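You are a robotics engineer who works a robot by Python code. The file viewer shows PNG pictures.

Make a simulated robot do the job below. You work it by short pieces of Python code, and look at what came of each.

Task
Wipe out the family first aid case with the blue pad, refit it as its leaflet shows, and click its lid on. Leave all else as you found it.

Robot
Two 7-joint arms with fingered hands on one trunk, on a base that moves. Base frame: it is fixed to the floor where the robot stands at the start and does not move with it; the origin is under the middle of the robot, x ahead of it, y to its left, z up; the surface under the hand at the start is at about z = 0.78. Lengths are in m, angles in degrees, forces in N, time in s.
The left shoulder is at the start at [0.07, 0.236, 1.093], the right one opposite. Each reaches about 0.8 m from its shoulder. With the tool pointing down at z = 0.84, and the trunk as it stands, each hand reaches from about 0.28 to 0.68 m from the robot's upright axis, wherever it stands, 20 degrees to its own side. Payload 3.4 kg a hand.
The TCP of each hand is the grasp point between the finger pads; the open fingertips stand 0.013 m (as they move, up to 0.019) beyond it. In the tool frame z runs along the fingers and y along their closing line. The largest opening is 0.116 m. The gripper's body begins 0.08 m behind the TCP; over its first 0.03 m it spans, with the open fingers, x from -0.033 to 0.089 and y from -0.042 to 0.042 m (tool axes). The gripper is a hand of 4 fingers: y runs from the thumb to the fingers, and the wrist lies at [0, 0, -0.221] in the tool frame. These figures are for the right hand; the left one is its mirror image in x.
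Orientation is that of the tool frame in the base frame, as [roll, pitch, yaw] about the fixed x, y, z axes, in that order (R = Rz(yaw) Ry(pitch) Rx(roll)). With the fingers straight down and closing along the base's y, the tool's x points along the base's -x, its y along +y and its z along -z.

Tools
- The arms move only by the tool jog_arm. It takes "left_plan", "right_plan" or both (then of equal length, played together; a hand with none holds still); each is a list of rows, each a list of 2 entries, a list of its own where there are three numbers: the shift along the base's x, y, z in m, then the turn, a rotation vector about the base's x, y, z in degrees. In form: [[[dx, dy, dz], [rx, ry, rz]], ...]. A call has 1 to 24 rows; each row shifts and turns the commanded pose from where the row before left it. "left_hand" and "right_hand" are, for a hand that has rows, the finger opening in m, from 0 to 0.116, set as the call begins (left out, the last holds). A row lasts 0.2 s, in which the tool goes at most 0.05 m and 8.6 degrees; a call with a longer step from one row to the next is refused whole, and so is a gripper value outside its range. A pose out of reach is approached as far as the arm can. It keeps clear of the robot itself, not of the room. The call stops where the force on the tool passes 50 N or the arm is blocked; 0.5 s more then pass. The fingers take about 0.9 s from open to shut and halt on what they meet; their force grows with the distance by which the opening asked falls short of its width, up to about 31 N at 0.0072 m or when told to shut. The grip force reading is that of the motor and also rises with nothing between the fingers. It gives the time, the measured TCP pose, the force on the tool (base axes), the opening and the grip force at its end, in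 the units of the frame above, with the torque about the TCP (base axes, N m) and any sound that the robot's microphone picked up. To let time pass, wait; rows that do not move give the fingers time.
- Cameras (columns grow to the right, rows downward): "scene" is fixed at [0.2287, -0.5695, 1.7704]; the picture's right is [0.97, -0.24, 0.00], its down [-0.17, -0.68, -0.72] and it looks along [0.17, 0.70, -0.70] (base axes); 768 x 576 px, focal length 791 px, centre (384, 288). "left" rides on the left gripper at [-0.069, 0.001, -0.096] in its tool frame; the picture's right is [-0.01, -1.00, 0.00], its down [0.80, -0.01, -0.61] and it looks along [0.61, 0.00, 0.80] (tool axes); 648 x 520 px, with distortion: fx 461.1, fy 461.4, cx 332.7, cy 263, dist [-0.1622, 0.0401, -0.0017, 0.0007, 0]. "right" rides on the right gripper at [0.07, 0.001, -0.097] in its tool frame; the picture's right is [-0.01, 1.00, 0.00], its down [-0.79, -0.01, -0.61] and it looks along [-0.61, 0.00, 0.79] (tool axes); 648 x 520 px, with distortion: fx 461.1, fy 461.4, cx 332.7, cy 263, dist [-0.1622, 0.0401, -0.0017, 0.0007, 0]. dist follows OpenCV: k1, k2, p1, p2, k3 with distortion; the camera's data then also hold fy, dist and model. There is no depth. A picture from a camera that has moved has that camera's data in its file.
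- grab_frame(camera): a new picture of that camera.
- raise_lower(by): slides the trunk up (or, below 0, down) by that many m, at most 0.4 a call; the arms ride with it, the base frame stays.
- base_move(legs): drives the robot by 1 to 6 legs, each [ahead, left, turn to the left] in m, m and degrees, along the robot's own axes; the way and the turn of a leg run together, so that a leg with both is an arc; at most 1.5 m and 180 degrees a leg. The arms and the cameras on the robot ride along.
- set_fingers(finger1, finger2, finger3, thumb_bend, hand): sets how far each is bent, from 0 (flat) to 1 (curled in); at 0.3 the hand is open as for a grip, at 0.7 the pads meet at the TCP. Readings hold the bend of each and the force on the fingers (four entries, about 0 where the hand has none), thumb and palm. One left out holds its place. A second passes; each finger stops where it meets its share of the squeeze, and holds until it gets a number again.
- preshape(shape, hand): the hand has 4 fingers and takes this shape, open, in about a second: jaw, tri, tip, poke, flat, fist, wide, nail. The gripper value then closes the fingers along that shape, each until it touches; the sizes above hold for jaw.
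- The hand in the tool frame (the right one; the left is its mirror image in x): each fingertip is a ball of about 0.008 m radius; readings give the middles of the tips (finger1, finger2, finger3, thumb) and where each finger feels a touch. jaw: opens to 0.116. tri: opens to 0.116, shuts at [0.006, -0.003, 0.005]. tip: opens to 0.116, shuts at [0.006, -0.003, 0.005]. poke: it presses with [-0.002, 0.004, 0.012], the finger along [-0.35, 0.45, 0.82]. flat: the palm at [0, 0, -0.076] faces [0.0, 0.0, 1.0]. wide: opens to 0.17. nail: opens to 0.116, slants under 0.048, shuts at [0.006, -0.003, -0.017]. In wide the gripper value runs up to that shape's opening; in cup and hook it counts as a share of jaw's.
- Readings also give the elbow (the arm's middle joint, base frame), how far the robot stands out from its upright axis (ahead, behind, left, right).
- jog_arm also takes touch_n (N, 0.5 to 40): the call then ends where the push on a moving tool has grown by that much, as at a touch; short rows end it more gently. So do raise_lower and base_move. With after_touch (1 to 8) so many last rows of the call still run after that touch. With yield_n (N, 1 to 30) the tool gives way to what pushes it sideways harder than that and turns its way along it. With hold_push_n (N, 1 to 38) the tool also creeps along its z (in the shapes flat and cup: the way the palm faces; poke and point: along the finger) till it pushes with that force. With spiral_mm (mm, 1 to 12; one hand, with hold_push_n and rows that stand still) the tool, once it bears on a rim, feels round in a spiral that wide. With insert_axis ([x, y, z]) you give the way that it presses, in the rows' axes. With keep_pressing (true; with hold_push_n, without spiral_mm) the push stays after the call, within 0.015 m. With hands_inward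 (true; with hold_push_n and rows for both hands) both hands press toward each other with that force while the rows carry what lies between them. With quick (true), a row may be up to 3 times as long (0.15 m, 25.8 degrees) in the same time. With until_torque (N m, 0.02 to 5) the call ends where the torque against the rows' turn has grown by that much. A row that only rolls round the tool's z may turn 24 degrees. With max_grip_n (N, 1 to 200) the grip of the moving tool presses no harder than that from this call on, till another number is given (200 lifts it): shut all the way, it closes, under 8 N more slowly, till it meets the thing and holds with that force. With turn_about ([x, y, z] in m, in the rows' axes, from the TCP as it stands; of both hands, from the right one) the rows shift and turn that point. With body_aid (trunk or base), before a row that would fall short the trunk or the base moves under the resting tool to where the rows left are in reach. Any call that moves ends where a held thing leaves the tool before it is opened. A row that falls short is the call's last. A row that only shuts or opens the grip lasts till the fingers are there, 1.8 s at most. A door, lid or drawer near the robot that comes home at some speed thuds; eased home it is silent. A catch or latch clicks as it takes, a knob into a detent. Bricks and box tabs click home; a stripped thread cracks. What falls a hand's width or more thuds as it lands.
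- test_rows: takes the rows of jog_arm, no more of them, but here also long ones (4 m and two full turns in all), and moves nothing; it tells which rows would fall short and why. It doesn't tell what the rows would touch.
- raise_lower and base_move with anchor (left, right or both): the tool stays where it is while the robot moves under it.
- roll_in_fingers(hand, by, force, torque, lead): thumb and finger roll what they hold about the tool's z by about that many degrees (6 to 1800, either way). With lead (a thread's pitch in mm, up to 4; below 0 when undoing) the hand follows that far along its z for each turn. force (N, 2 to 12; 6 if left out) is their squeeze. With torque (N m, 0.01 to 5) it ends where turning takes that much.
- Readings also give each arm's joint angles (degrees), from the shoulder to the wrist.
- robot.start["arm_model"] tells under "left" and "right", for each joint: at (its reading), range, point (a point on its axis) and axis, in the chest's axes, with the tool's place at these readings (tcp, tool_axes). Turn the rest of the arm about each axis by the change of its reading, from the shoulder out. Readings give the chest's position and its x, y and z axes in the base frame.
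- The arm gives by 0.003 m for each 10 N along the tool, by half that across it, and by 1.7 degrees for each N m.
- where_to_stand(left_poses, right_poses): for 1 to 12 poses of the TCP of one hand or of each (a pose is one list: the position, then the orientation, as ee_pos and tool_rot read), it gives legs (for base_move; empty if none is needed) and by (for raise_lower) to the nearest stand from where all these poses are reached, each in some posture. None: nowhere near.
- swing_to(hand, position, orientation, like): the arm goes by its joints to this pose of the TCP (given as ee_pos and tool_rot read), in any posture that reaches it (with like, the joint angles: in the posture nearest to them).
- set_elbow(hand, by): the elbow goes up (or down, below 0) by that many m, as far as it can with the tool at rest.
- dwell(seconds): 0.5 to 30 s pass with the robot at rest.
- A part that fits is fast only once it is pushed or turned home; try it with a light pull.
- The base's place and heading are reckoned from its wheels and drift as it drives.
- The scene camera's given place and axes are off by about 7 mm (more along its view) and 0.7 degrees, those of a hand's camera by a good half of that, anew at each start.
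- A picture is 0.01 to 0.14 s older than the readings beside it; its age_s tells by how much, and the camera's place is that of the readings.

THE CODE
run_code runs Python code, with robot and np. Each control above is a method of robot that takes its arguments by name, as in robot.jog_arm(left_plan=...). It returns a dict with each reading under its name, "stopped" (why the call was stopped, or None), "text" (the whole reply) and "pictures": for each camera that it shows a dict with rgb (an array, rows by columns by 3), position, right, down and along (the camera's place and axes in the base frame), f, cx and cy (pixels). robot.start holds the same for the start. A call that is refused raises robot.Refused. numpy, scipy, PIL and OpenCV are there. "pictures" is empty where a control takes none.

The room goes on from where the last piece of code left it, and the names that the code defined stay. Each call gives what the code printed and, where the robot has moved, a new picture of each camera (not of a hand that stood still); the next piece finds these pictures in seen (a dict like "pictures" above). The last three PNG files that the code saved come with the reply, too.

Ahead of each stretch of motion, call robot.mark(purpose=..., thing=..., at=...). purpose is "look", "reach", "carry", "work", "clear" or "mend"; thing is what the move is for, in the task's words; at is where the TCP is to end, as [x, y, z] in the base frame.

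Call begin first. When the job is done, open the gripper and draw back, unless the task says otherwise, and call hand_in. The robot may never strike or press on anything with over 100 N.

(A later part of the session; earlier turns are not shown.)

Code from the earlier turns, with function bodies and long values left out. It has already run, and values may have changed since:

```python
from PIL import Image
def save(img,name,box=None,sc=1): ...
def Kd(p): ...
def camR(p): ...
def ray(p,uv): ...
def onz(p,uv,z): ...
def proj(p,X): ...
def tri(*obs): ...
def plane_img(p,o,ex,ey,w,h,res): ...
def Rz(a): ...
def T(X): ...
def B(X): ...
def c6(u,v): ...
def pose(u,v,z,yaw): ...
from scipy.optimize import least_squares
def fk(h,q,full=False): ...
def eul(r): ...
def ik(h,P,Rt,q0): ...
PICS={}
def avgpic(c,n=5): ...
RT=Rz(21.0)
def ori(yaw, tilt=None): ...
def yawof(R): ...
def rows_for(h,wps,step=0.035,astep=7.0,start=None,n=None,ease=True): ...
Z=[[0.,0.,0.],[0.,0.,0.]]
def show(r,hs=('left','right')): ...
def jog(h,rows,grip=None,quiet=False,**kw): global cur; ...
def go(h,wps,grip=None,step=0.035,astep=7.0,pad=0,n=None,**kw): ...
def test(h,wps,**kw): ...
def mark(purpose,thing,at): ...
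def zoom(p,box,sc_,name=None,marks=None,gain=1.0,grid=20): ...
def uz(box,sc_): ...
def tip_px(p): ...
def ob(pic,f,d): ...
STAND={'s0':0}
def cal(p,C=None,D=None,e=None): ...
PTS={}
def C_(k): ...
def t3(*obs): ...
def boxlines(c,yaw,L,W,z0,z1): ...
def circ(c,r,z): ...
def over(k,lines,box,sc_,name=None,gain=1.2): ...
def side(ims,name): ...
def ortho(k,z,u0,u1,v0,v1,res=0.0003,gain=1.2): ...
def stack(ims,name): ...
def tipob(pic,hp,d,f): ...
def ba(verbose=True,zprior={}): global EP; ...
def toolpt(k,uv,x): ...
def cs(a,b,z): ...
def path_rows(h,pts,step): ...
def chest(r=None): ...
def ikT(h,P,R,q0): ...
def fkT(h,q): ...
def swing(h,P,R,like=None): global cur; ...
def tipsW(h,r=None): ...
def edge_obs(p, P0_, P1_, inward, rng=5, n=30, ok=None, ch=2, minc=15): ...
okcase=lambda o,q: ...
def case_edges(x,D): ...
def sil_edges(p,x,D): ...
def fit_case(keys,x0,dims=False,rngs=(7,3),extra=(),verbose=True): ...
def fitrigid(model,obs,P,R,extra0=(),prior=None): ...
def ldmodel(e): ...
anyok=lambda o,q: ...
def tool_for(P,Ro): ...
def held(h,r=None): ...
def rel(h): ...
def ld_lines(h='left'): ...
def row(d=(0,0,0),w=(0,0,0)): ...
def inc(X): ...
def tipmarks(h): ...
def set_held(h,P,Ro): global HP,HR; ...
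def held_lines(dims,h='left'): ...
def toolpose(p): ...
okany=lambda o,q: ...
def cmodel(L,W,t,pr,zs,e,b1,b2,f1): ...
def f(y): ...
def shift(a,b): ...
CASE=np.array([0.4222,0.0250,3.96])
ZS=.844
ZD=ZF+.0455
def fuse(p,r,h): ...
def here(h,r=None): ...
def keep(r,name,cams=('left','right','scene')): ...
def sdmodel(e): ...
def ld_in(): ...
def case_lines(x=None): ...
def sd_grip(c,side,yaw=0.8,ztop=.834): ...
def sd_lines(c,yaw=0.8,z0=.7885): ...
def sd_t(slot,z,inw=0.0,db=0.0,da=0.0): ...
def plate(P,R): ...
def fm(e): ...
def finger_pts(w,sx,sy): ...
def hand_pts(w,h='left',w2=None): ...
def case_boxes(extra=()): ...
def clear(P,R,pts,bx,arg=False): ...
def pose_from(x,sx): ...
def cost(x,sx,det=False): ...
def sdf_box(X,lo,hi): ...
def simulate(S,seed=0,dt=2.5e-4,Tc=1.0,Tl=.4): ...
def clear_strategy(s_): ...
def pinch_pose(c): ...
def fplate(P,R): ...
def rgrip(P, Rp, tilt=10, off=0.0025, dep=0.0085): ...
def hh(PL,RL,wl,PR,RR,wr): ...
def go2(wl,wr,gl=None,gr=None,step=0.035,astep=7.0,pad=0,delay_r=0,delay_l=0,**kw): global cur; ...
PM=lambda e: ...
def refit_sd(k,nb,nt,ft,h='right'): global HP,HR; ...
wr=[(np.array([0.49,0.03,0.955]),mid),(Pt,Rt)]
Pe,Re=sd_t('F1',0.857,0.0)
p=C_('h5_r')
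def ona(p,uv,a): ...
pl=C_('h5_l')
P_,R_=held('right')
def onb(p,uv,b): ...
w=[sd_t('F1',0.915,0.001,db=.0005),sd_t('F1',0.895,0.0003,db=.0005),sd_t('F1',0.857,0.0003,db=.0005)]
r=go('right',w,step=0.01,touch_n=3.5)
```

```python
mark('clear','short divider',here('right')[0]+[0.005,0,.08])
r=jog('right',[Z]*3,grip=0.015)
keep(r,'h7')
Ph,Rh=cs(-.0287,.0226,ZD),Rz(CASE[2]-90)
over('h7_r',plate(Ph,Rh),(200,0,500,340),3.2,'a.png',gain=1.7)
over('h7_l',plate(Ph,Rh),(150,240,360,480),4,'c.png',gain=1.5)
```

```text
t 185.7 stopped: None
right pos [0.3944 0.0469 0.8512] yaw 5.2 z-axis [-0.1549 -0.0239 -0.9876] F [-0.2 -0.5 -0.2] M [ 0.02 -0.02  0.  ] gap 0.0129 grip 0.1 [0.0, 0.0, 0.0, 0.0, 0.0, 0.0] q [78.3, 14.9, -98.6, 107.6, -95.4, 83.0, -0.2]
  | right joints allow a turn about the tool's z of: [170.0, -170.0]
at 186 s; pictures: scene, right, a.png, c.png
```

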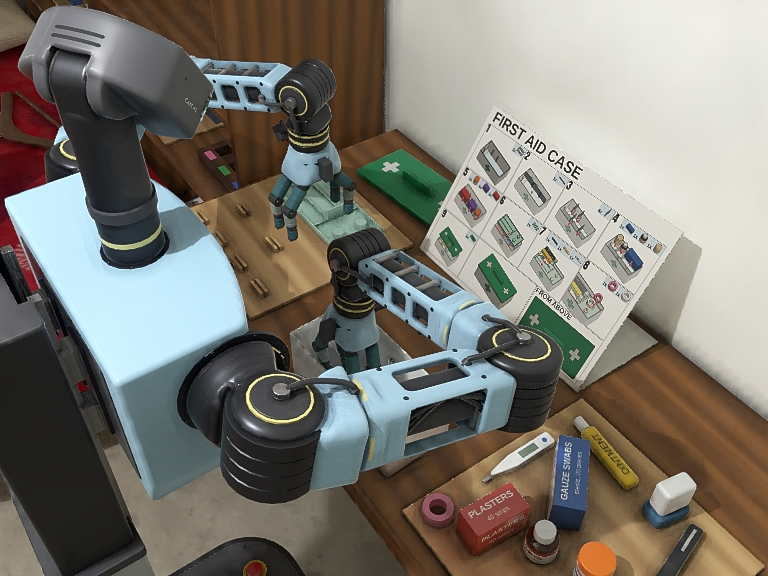

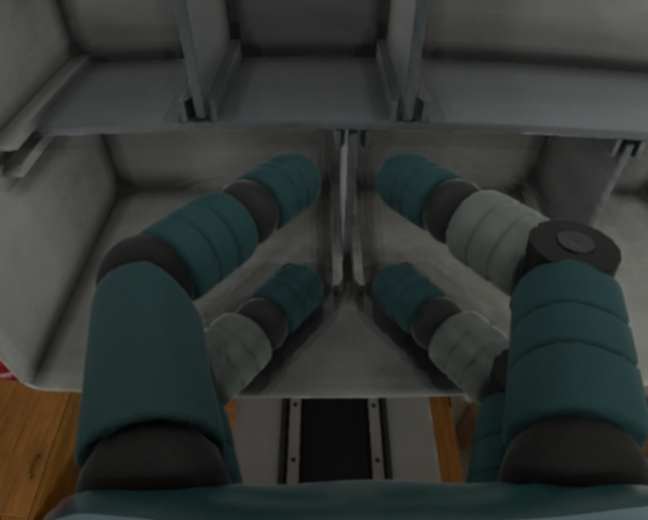

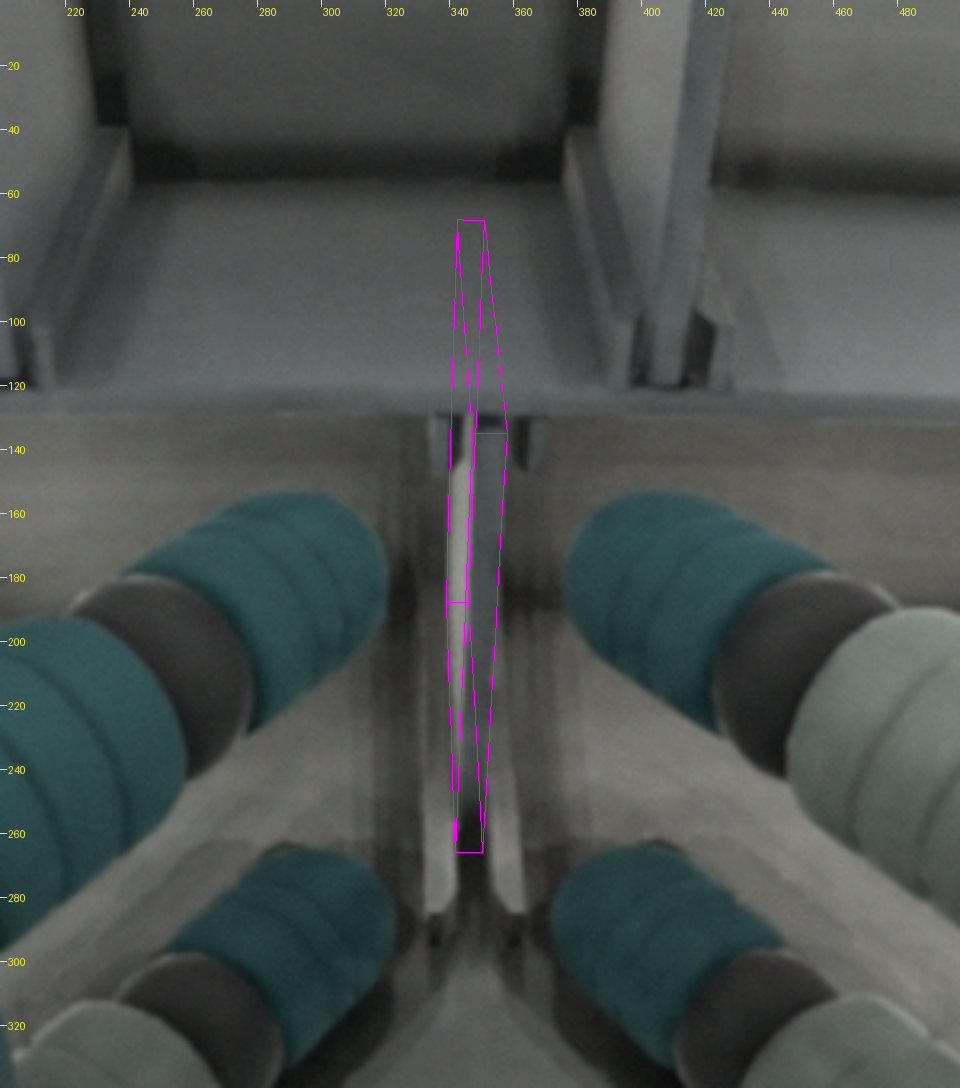

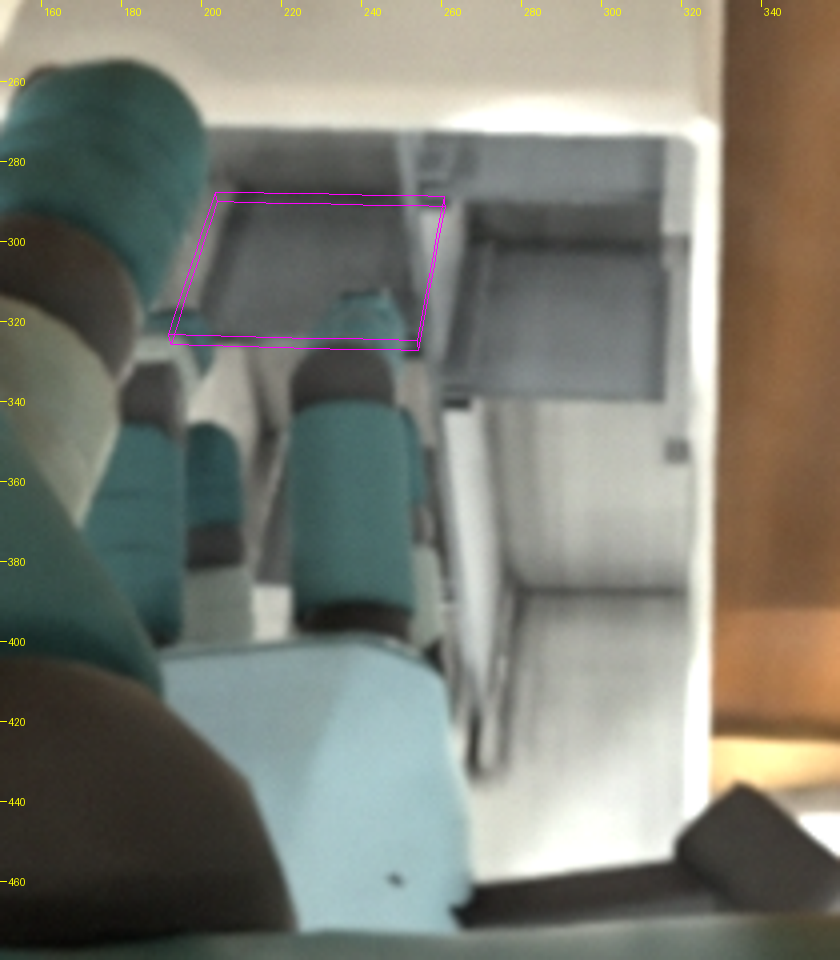

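```python
MISSING=set()
PICS['h7_s']['rgb']=avgpic('scene',8)
zoom(PICS['h7_s'],(390,390,768,576),4.5,'a.png',gain=1.1)
for k,p in PICS.items():
    if k.endswith('_r') and not k.startswith(('d','m','h')): print(k,T(p['ee']).round(3),round(yawof(RT.T@eul(p['rot'])),1),STAND.get(p['name'],1))
for w in (0,0.02,0.04,0.06,0.08,0.105): print(w,finger_pts(w,1,1)[::2].round(3).tolist())
print({k:v.round(4) for k,v in PTS.items()})
```

```text
s0_r [ 0.454 -0.141  0.956] 158.9 0
s1_r [0.562 0.062 1.035] 181.6 1
p1_r [ 0.598 -0.312  0.962] 180.0 1
p2_r [ 0.661 -0.362  0.877] 170.3 1
p3_r [ 0.658 -0.368  0.843] 170.4 1
p4_r [ 0.55  -0.221  0.976] 280.1 1
p5_r [0.424 0.018 0.966] 3.7 1
p6_r [0.414 0.021 0.839] 3.3 1
p7_r [0.428 0.021 0.838] 3.2 1
p8_r [ 0.421 -0.028  0.838] 3.3 1
p9_r [ 0.421 -0.032  0.961] 3.3 1
p10_r [ 0.519 -0.198  0.965] 269.3 1
p11_r [ 0.657 -0.367  0.842] 170.7 1
p12_r [ 0.57  -0.29   0.944] 223.3 1
l1_r [ 0.569 -0.289  0.945] 223.2 1
l2_r [ 0.569 -0.289  0.945] 223.2 1
l3_r [ 0.569 -0.289  0.945] 223.2 1
l4_r [ 0.57  -0.291  0.944] 223.1 1
l5_r [ 0.57  -0.291  0.944] 223.1 1
l6_r [ 0.57  -0.291  0.944] 223.1 1
l7_r [ 0.57  -0.291  0.944] 223.1 1
l8_r [ 0.57  -0.291  0.944] 223.1 1
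l9_r [ 0.57  -0.291  0.944] 223.1 1
0 [[0.019, 0.0, 0.004, 0.008], [0.019, 0.006, -0.004, 0.008], [0.019, 0.01, -0.008, 0.009], [0.019, 0.019, -0.016, 0.009], [0.019, 0.029, -0.024, 0.009], [0.019, 0.038, -0.031, 0.01], [0.019, 0.037, -0.037, 0.011], [0.019, 0.034, -0.049, 0.011], [0.019, 0.032, -0.062, 0.011], [0.019, 0.029, -0.074, 0.011]]
0.02 [[0.019, 0.02, 0.004, 0.008], [0.019, 0.026, -0.004, 0.008], [0.019, 0.029, -0.009, 0.009], [0.019, 0.035, -0.017, 0.009], [0.019, 0.041, -0.025, 0.009], [0.019, 0.047, -0.034, 0.01], [0.019, 0.045, -0.039, 0.011], [0.019, 0.04, -0.051, 0.011], [0.019, 0.035, -0.063, 0.011], [0.019, 0.03, -0.074, 0.011]]
0.04 [[0.019, 0.04, 0.004, 0.008], [0.019, 0.043, -0.005, 0.008], [0.019, 0.045, -0.009, 0.009], [0.019, 0.048, -0.018, 0.009], [0.019, 0.051, -0.027, 0.009], [0.019, 0.054, -0.036, 0.01], [0.019, 0.051, -0.042, 0.011], [0.019, 0.044, -0.053, 0.011], [0.019, 0.037, -0.064, 0.011], [0.019, 0.031, -0.075, 0.011]]
0.06 [[0.019, 0.06, 0.004, 0.008], [0.019, 0.059, -0.004, 0.008], [0.019, 0.059, -0.008, 0.009], [0.019, 0.058, -0.018, 0.009], [0.019, 0.057, -0.027, 0.009], [0.019, 0.056, -0.037, 0.01], [0.019, 0.052, -0.042, 0.011], [0.019, 0.045, -0.053, 0.011], [0.019, 0.038, -0.064, 0.011], [0.019, 0.031, -0.075, 0.011]]
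0.08 [[0.019, 0.08, 0.004, 0.008], [0.019, 0.078, -0.004, 0.008], [0.019, 0.078, -0.008, 0.009], [0.019, 0.07, -0.018, 0.009], [0.019, 0.063, -0.027, 0.009], [0.019, 0.056, -0.037, 0.01], [0.019, 0.052, -0.042, 0.011], [0.019, 0.045, -0.053, 0.011], [0.019, 0.038, -0.064, 0.011], [0.019, 0.031, -0.075, 0.011]]
0.105 [[0.019, 0.105, 0.004, 0.008], [0.019, 0.103, -0.004, 0.008], [0.019, 0.102, -0.008, 0.009], [0.019, 0.087, -0.018, 0.009], [0.019, 0.072, -0.027, 0.009], [0.019, 0.056, -0.037, 0.01], [0.019, 0.052, -0.042, 0.011], [0.019, 0.045, -0.053, 0.011], [0.019, 0.038, -0.064, 0.011], [0.019, 0.031, -0.075, 0.011]]
{'ts1': array([ 0.626 , -0.4227,  0.8048]), 'ts2': array([ 0.6629, -0.4121,  0.8086]), 'btn': array([ 0.596 , -0.1883,  0.8023]), 'd1': array([ 0.58  , -0.1942,  0.8019]), 'd2': array([ 0.5797, -0.1825,  0.8022]), 'g1': array([ 0.6255, -0.2428,  0.842 ]), 'g2': array([ 0.5956, -0.2114,  0.8429]), 'O': array([ 0.6523, -0.2951,  0.8077]), 'bR': array([ 0.7066, -0.156 ,  0.7892]), 'd3': array([ 0.5487, -0.1945,  0.8009]), 'd4': array([ 0.5488, -0.1829,  0.8014]), 'pl1': array([ 0.3989, -0.2705,  0.8413]), 'pl2': array([ 0.4011, -0.2269,  0.842 ]), 'pl3': array([ 0.4863, -0.2327,  0.8424]), 'pl4': array([ 0.4841, -0.275 ,  0.8424]), 'pink': array([ 0.3961, -0.1915,  0.8058]), 'lc1': array([ 0.7305, -0.0093,  0.8269]), 'lc2': array([0.7318, 0.0655, 0.8323]), 'lc3': array([0.7382, 0.1213, 0.8488]), 'lc4': array([0.7222, 0.1002, 0.8163]), 'lc5': array([0.7258, 0.198 , 0.8327]), 'lg1': array([0.7146, 0.0116, 0.7972]), 'lg2': array([0.7476, 0.0117, 0.8557]), 'bL1': array([0.3528, 0.2895, 0.7881]), 'bL2': array([0.3483, 0.6296, 0.7856]), 'sd4r': array([0.3968, 0.3137, 0.8341]), 'sd4l': array([0.3964, 0.3659, 0.8338]), 'sd3r': array([0.3955, 0.393 , 0.8332]), 'sd3l':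 array([0.3958, 0.4458, 0.8346]), 'sd2l': array([0.3947, 0.5252, 0.8346]), 'sd1l': array([0.3935, 0.6058, 0.8315]), 'bR2': array([ 0.3588, -0.1602,  0.7872]), 'lc0': array([ 0.7341, -0.1024,  0.8243]), 'lg3': array([ 0.7168, -0.124 ,  0.7958]), 'dA': array([0.4397, 0.0351, 0.7854]), 'dB': array([ 0.4375, -0.0016,  0.7861]), 'dC': array([0.4127, 0.0202, 0.7852]), 'dD': array([0.4141, 0.0693, 0.7854]), 'dE': array([0.4196, 0.0769, 0.7854]), 'dF': array([0.426 , 0.0404, 0.7856]), 'dG': array([ 0.4194, -0.0154,  0.7851]), 'dH': array([ 0.42  , -0.022 ,  0.7857]), 'sd2r': array([0.3937, 0.4731, 0.8304]), 'ldR': array([0.4767, 0.3427, 0.8341]), 'peg1': array([0.59  , 0.3847, 0.8061]), 'F2la': array([ 0.4185, -0.0367,  0.8272]), 'F2lb': array([ 0.4187, -0.0453,  0.8269]), 'B1ta': array([0.467 , 0.0956, 0.8435]), 'B1tb': array([0.4675, 0.0886, 0.8444])}
at 186 s; pictures: a.png
```

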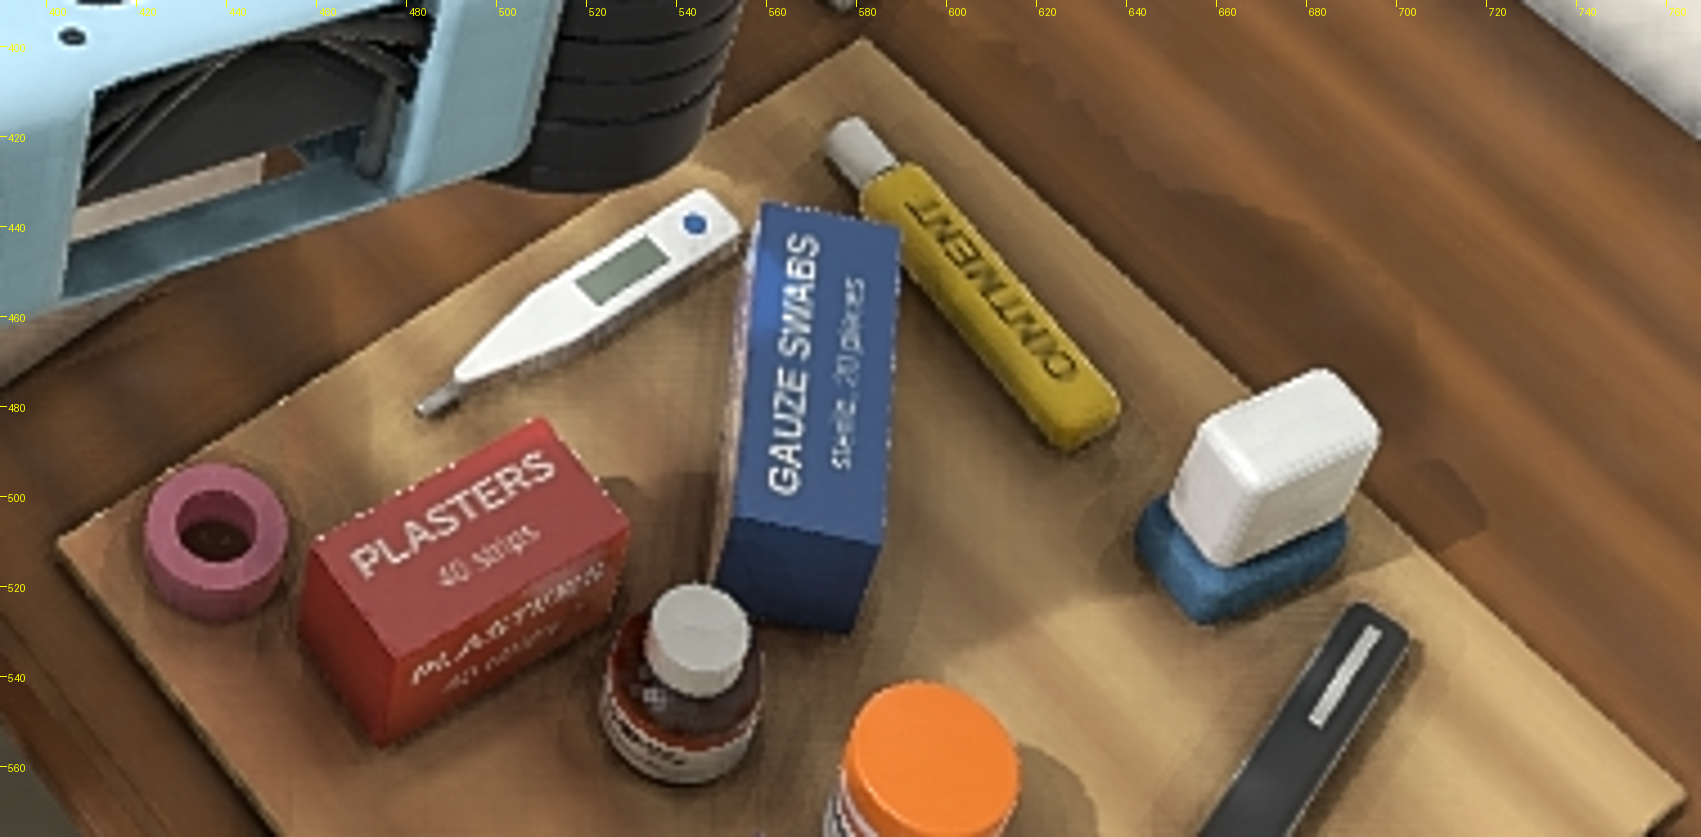

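```python
ims=[Image.fromarray(PICS[k]['rgb']) for k in ('s0_r','p1_r','p4_r','p10_r','p12_r','s1_r')]
o=Image.new('RGB',(648*3,520*2))
for i,im in enumerate(ims): o.paste(im,((i%3)*648,(i//3)*520))
o.save('a.png')
ortho('h7_s',0.842,0.34,0.72,-0.56,-0.14,res=0.0005).save('b.png')
```

```text
at 186 s; pictures: a.png, b.png
```

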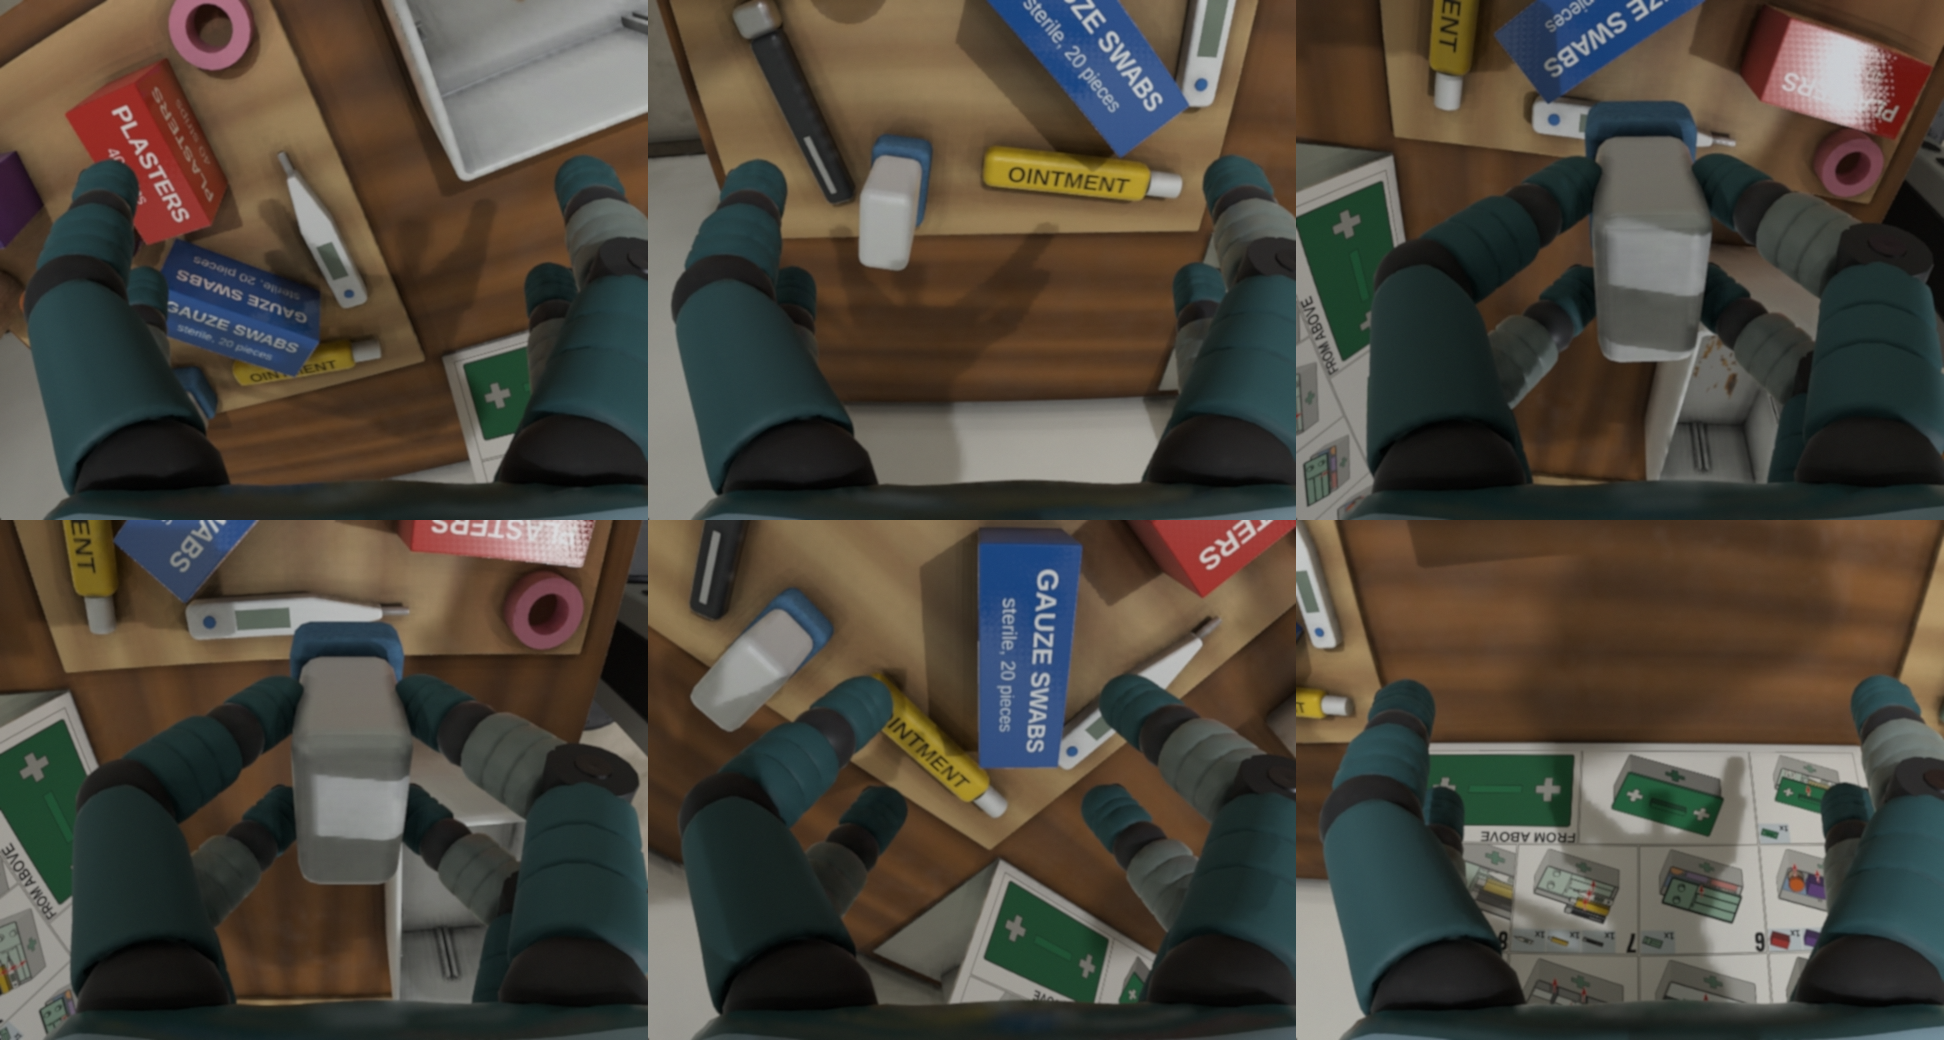

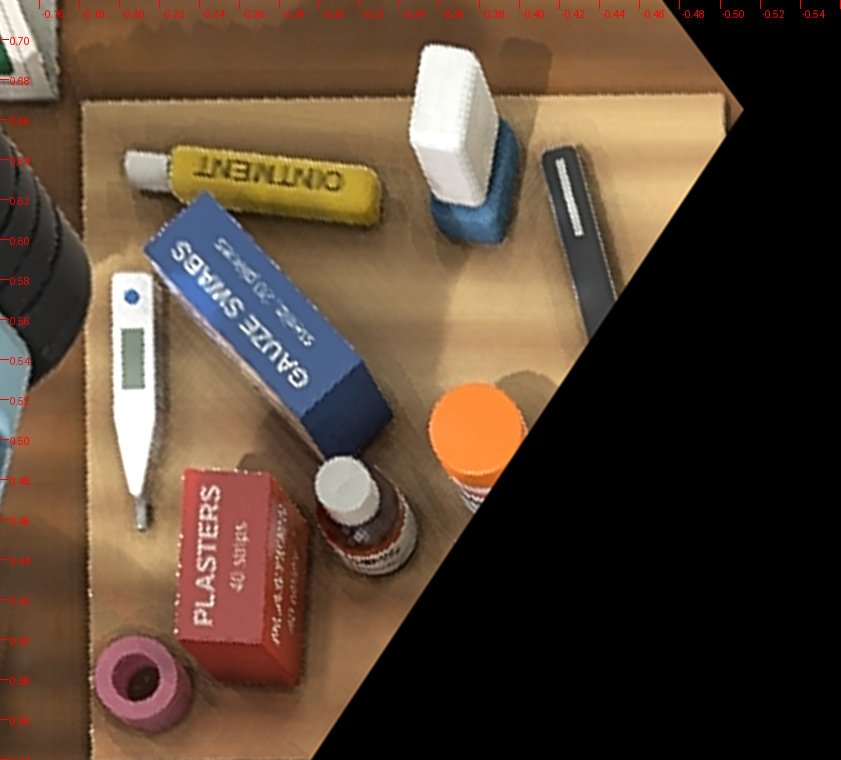

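```python
p,R=here('right')
H1=np.array([0.525,-0.425,0.955])
wr=[(p+[0.003,0,.04],R),(p+[0.012,-0.02,.09],R),(np.array([0.47,-0.2,0.965]),ori(358)),(H1,ori(350))]
test('right',wr,step=0.04)
mark('reach','bandage roll',H1)
rows=rows_for('right',wr,step=0.04)
r=jog('right',rows[:3],quiet=True)
r=jog('right',rows[3:],grip=0.075)
keep(r,'r1')
```

```text
15 every row is in reach
right fingertips at the last pose, as now bent (base frame): [[0.664, -0.22, 0.949], [0.627, -0.228, 0.949], [0.621, -0.198, 0.949], [0.658, -0.19, 0.949]]
t 190.3 stopped: None
right pos [ 0.5242 -0.426   0.9535] yaw 349.7 z-axis [-0.001   0.0011 -1.    ] F [ 1.4  0.  -0.5] M [-0.02 -0.02 -0.03] gap 0.076 grip 0.0 [0.0, 0.0, 0.0, 0.0, 0.0, 0.1] q [82.0, 85.2, -81.5, 100.1, -90.5, 90.6, -63.4]
  | right joints allow a turn about the tool's z of: [230.0, -100.0]
at 190 s; pictures: scene, right
```

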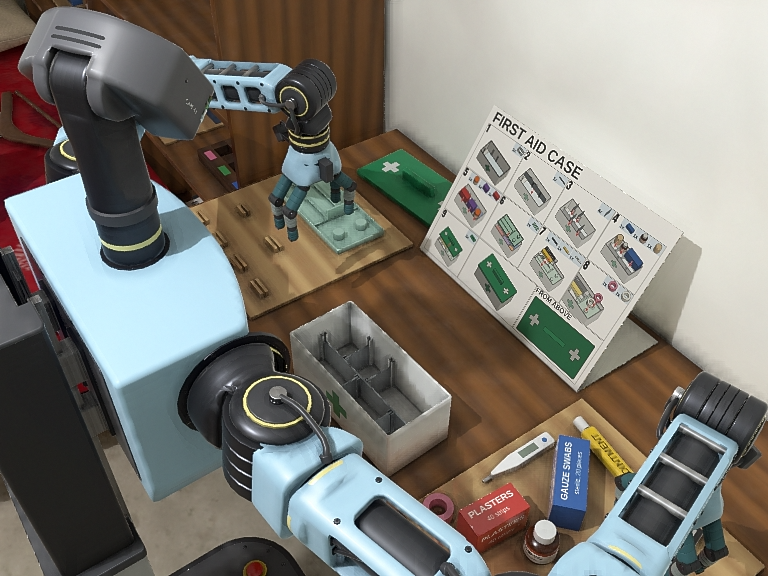

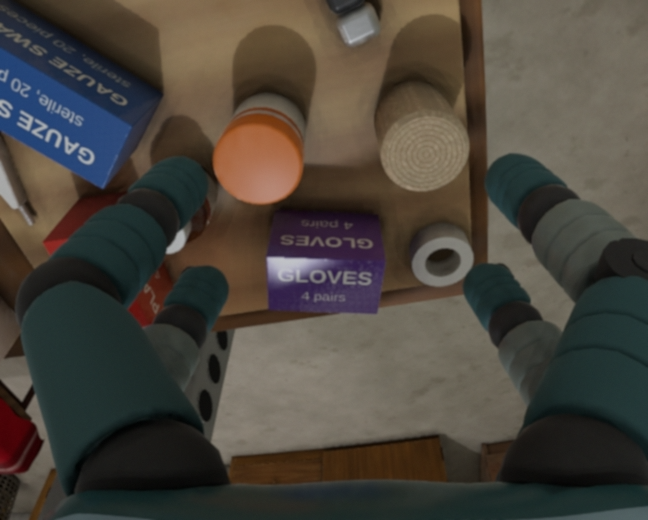

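```python
PICS['r1_r']['rgb']=avgpic('right',5)
zoom(PICS['r1_r'],(190,0,500,330),4,'a.png',gain=1.6)
zoom(avgpic('scene',6),(280,290,460,480),5,'b.png',gain=1.2)
```

```text
at 190 s; pictures: a.png, b.png
```

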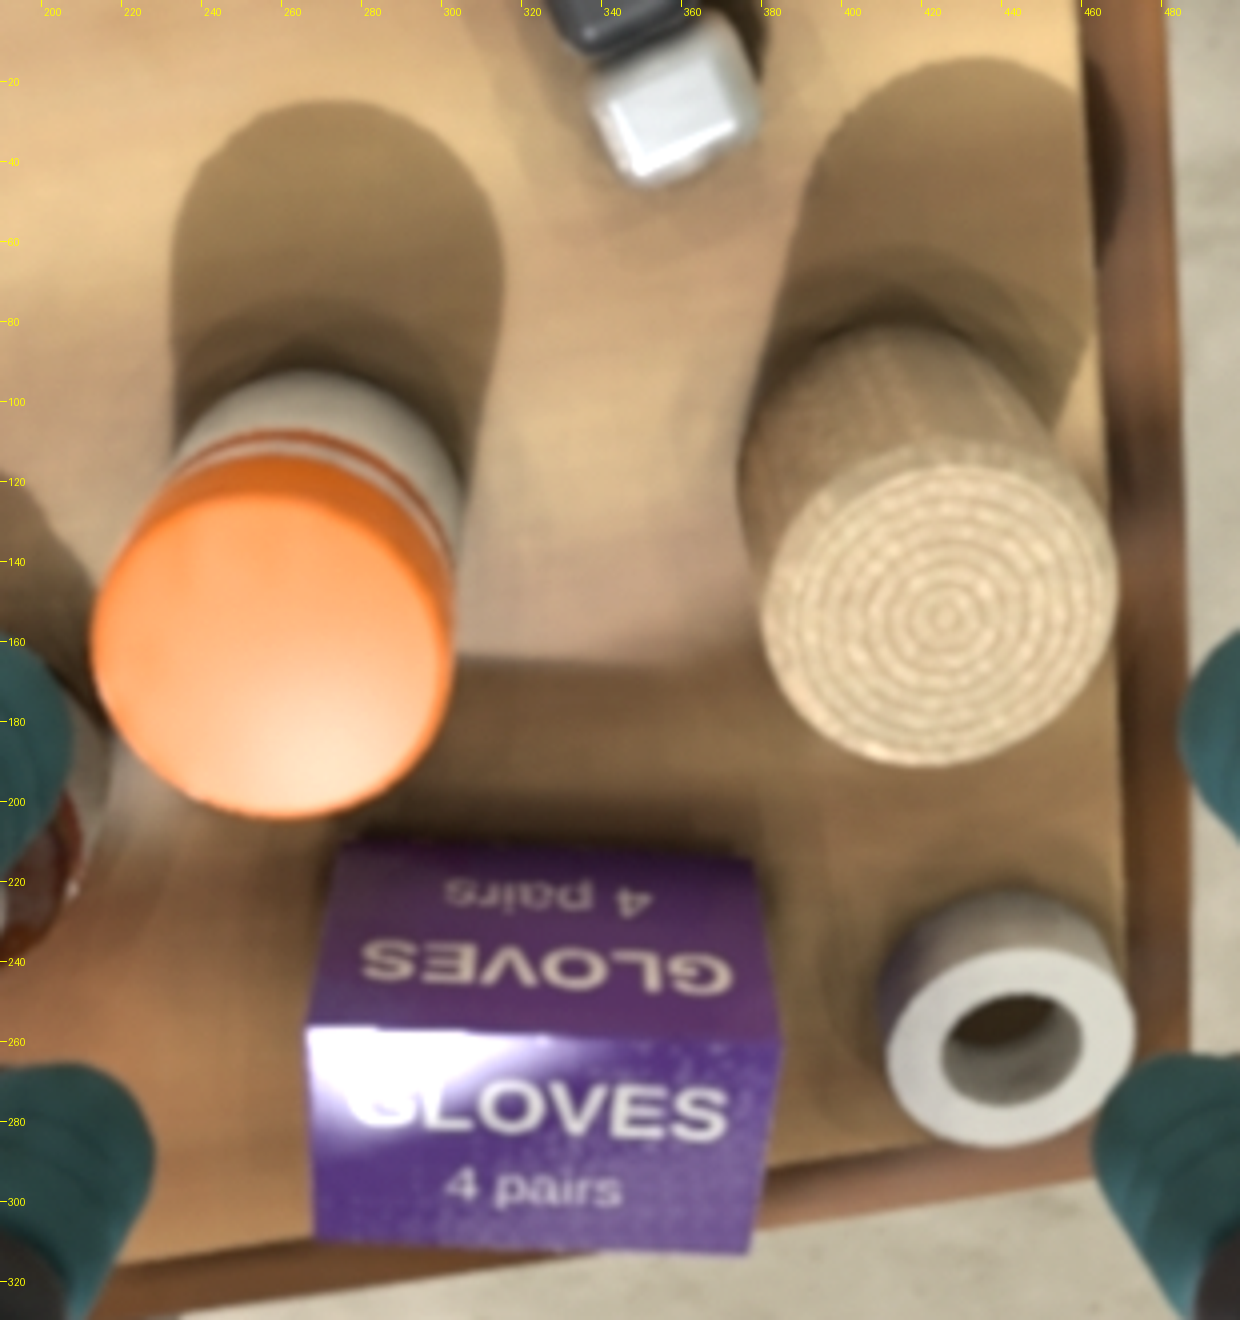

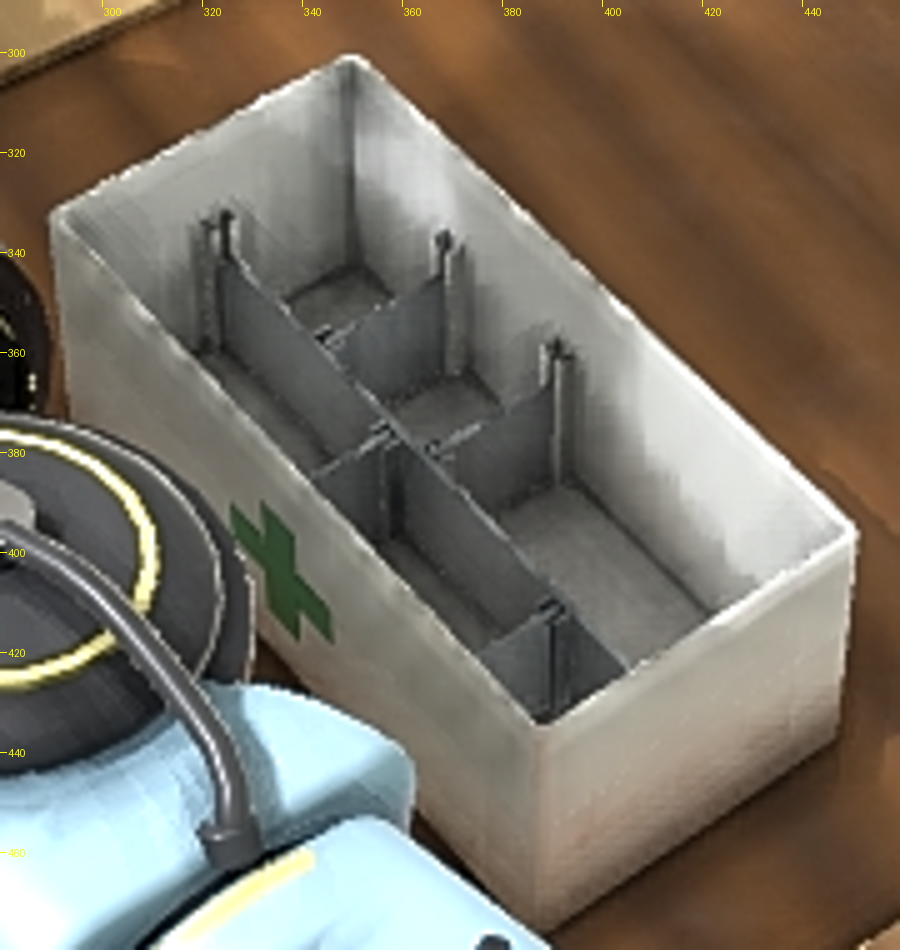

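```python
f=uz((190,0,500,330),4); p=C_('r1_r')
def fitcyl(obs,x0,fix_r=None,prior=None):
    # obs: list of (key, z or None(top), pts); returns cx,cy,r,ztop
    def g(x):
        out=[]
        for k,z,pts in obs:
            X=onz(C_(k),np.array(pts,float),x[3] if z is None else z); out.append((np.linalg.norm(X[:,:2]-x[:2],axis=1)-x[2])*1e3)
        if prior is not None: out.append([(x[3]-prior[0])/prior[1]])
        return np.concatenate(out)
    r=least_squares(g,x0,x_scale=1e-3); print(r.x.round(4),r.fun.round(1)); return r.x
ROLL=fitcyl([('r1_r',None,[f(*q) for q in [(763,610),(925,767),(1117,585),(955,440),(800,505),(810,715),(1050,715),(1075,490)]]),('r1_r',.788,[f(*q) for q in [(738,480),(770,385),(830,335),(900,322),(970,340)]])],[.5,-.46,.022,.842])
JAR=fitcyl([('r1_r',None,[f(*q) for q in [(92,640),(280,819),(452,660),(255,492),(140,540),(390,545),(150,765),(400,770)]]),('r1_r',.788,[f(*q) for q in [(305,368),(230,392),(390,392),(450,455)]])],[.5,-.38,.022,.842])
g=uz((390,390,768,576),4.5)
fitcyl([('r1_r',None,[f(*q) for q in [(92,640),(280,819),(452,660),(255,492),(140,540),(390,545),(150,765),(400,770)]]),('h7_s',None,[g(*q) for q in [(846,755),(870,700),(925,680),(990,710),(1019,770),(995,820),(870,805)]])],[.5,-.38,.022,.842])
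for q in [(306,1028),(782,1040),(748,1254),(314,1238)]: print(onz(p,f(*q),.842).round(4))
for q in [(343,843),(752,858)]: print(onz(p,f(*q),.788).round(4))
WT=fitcyl([('r1_r',None,[f(*q) for q in [(888,1060),(1000,1146),(1135,1030),(1025,947),(930,980),(1105,975),(920,1118),(1090,1112)]]),('r1_r',.788,[f(*q) for q in [(1010,890),(935,912),(885,970),(1075,912)]])],[.4,-.46,.022,.806])
fitcyl([('r1_r',WT[3],[f(*q) for q in [(941,1055),(1005,1106),(1083,1042),(1020,992),(965,1012),(1065,1008)]])],[.4,-.46,.012,.806],prior=(.806,.001))
BCAP=fitcyl([('h7_s',None,[g(*q) for q in [(651,628),(700,583),(750,630),(700,673),(665,598),(737,600)]])],[.475,-.31,.012,.842],prior=(.842,.0001))
fitcyl([('h7_s',.788,[g(*q) for q in [(600,705),(620,755),(680,785),(740,765),(762,715)]])],[.475,-.31,.02,.842],prior=(.842,.0001))
```

```text
[ 0.4954 -0.4643  0.0226  0.8389] [ 0.3  0.6  0.2 -0.4  0.8 -0.5 -0.3 -0.4 -0.4 -0.3  0.1  0.   0.4]
[ 0.5043 -0.3781  0.0231  0.8395] [ 0.3  0.2  0.5  0.1 -0.3 -0.1 -0.  -0.6  0.2 -0.2 -0.  -0. ]
[ 0.5051 -0.3778  0.0233  0.8414] [-0.8 -0.3  0.8 -0.2 -1.1  0.  -1.  -0.5  1.  -0.   1.2  1.1  0.2 -1.2  0.9]
[ 0.4482 -0.3675  0.842 ]
[ 0.4329 -0.4357  0.842 ]
[ 0.3909 -0.4251  0.842 ]
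[ 0.4075 -0.3571  0.842 ]
[ 0.4474 -0.3673  0.788 ]
[ 0.4313 -0.4353  0.788 ]
[ 0.395  -0.4749  0.0215  0.8052] [ 0.2  0.4  0.1  0.1  0.4 -0.5 -0.5  0.1  0.4  0.  -0.5 -0.3]
[ 0.3948 -0.4748  0.0124  0.806 ] [-0.1 -0.   0.1  0.1  0.1 -0.2  0. ]
[ 0.4782 -0.3117  0.0142  0.842 ] [ 0.5  0.3 -0.4  0.  -0.8  0.4  0. ]
[ 0.4819 -0.3099  0.0241  0.842 ] [-0.4  0.5  0.1 -0.7  0.4  0. ]
at 190 s; pictures: none, as the robot has not moved
```

```python
G=np.array([ROLL[0],ROLL[1],0.837])
mark('reach','bandage roll',G)
r=go('right',[(G+[0.003,0.004,.045],ori(357)),(G,ori(358))],grip=0.06,step=0.025)
keep(r,'r2')
over('r2_r',[circ(ROLL,ROLL[2],ROLL[3]),circ(ROLL,ROLL[2],.788)]+tipmarks('right'),(150,40,550,380),2.5,'a.png',gain=1.6)
```

```text
t 192.8 stopped: None
right pos [ 0.4961 -0.4634  0.8384] yaw 358.0 z-axis [-0.0073  0.0041 -1.    ] F [ 0.8 -0.4 -0.5] M [-0.02  0.01 -0.01] gap 0.0596 grip 0.0 [0.0, 0.0, 0.0, 0.1, 0.1, 0.1] q [69.6, 87.7, -89.1, 95.8, -92.7, 70.8, -77.9]
  | right joints allow a turn about the tool's z of: [250.0, -90.0]
at 193 s; pictures: scene, right, a.png
```

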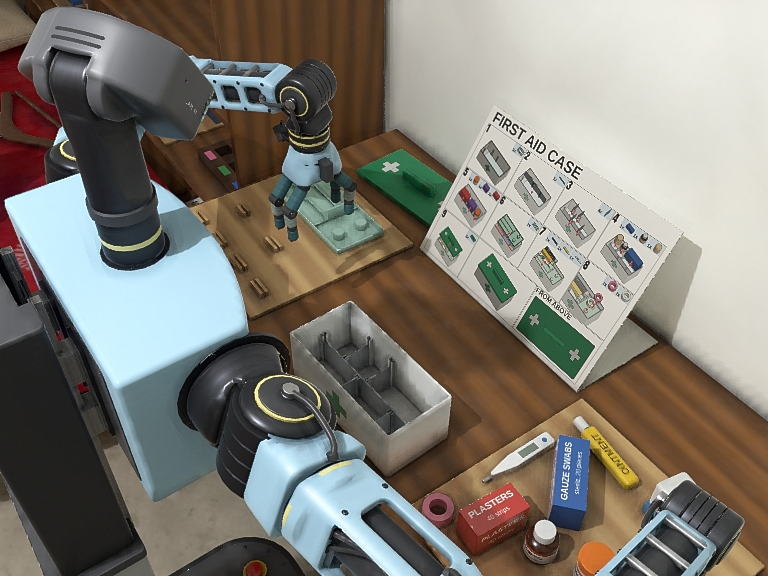

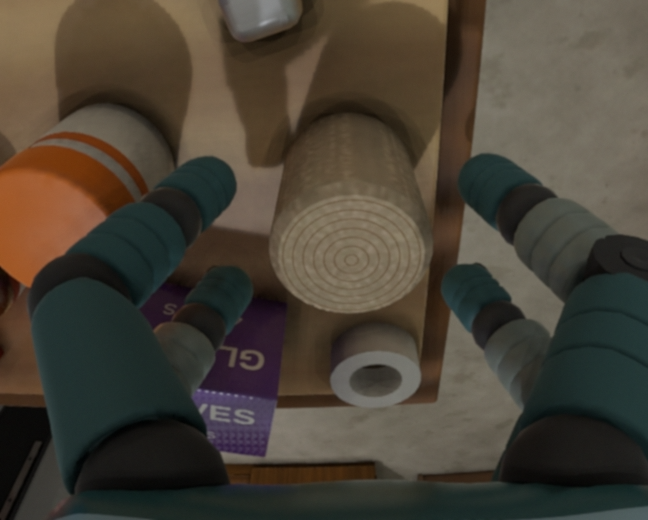

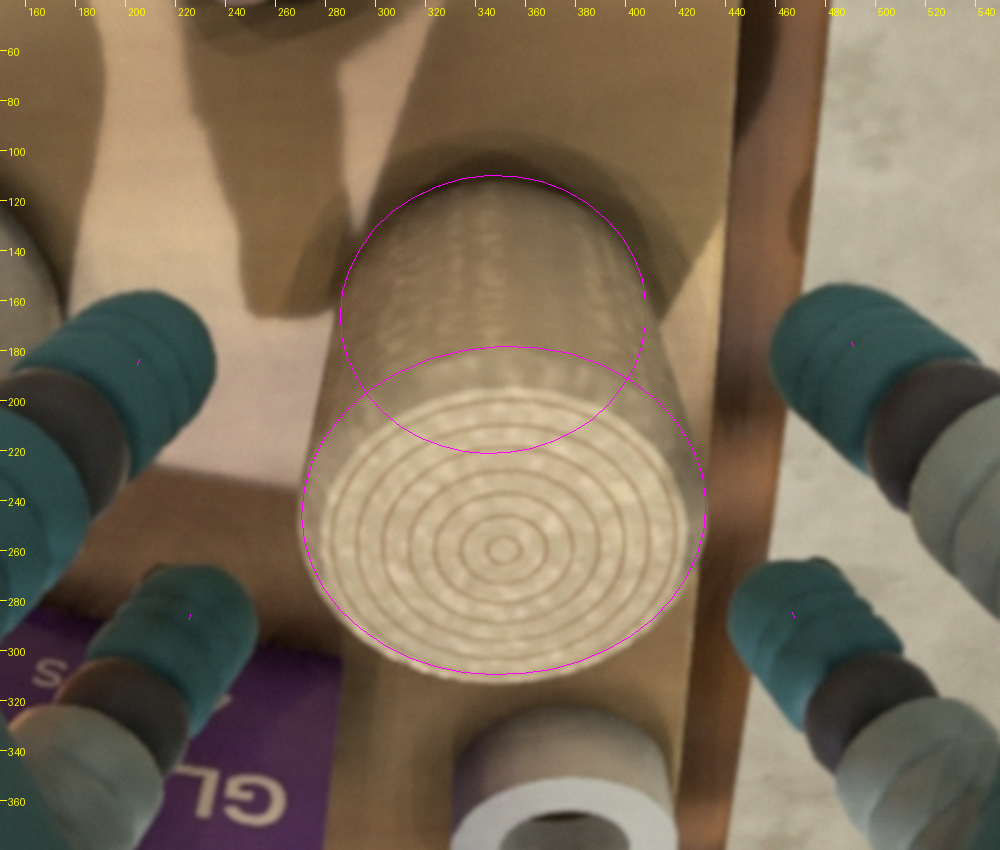

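```python
r=jog('right',[Z],grip=0.0,max_grip_n=14)
print(r['right_fingertips'],r['right_touch'])
keep(r,'r3')
print(t3(('r1_r',f(944,615)),('r2_r',uz((150,40,550,380),2.5)(503,550))))
over('r3_r',[circ(ROLL,ROLL[2],ROLL[3]),circ(ROLL,ROLL[2],.788)]+tipmarks('right'),(150,40,550,380),2.5,'a.png',gain=1.6)
```

```text
t 194.6 stopped: None
right pos [ 0.4962 -0.4635  0.8383] yaw 358.0 z-axis [-0.0073  0.0042 -1.    ] F [-0.5  0.5 -0.7] M [-0.02  0.01  0.03] gap 0.0269 grip 9.9 [11.9, 10.7, 11.0, 0.0, 9.9, 0.0] q [69.6, 87.7, -89.1, 95.8, -92.7, 70.8, -77.9]
  | right joints allow a turn about the tool's z of: [250.0, -90.0]
[[0.0193, 0.0212, 0.0053], [-0.0194, 0.0211, 0.0042], [-0.0193, -0.021, 0.0055], [0.0189, -0.0198, 0.004]] [[0.0146, 0.0173, 0.0051], [-0.0145, 0.0169, 0.004], [-0.0153, -0.0173, 0.0056], [0.0158, -0.0159, 0.0041]]
(array([ 0.4974, -0.4639,  0.8454]), [array([0.3, 0.1]), array([-0.5, -0.2])])
at 195 s; pictures: scene, right, a.png
```

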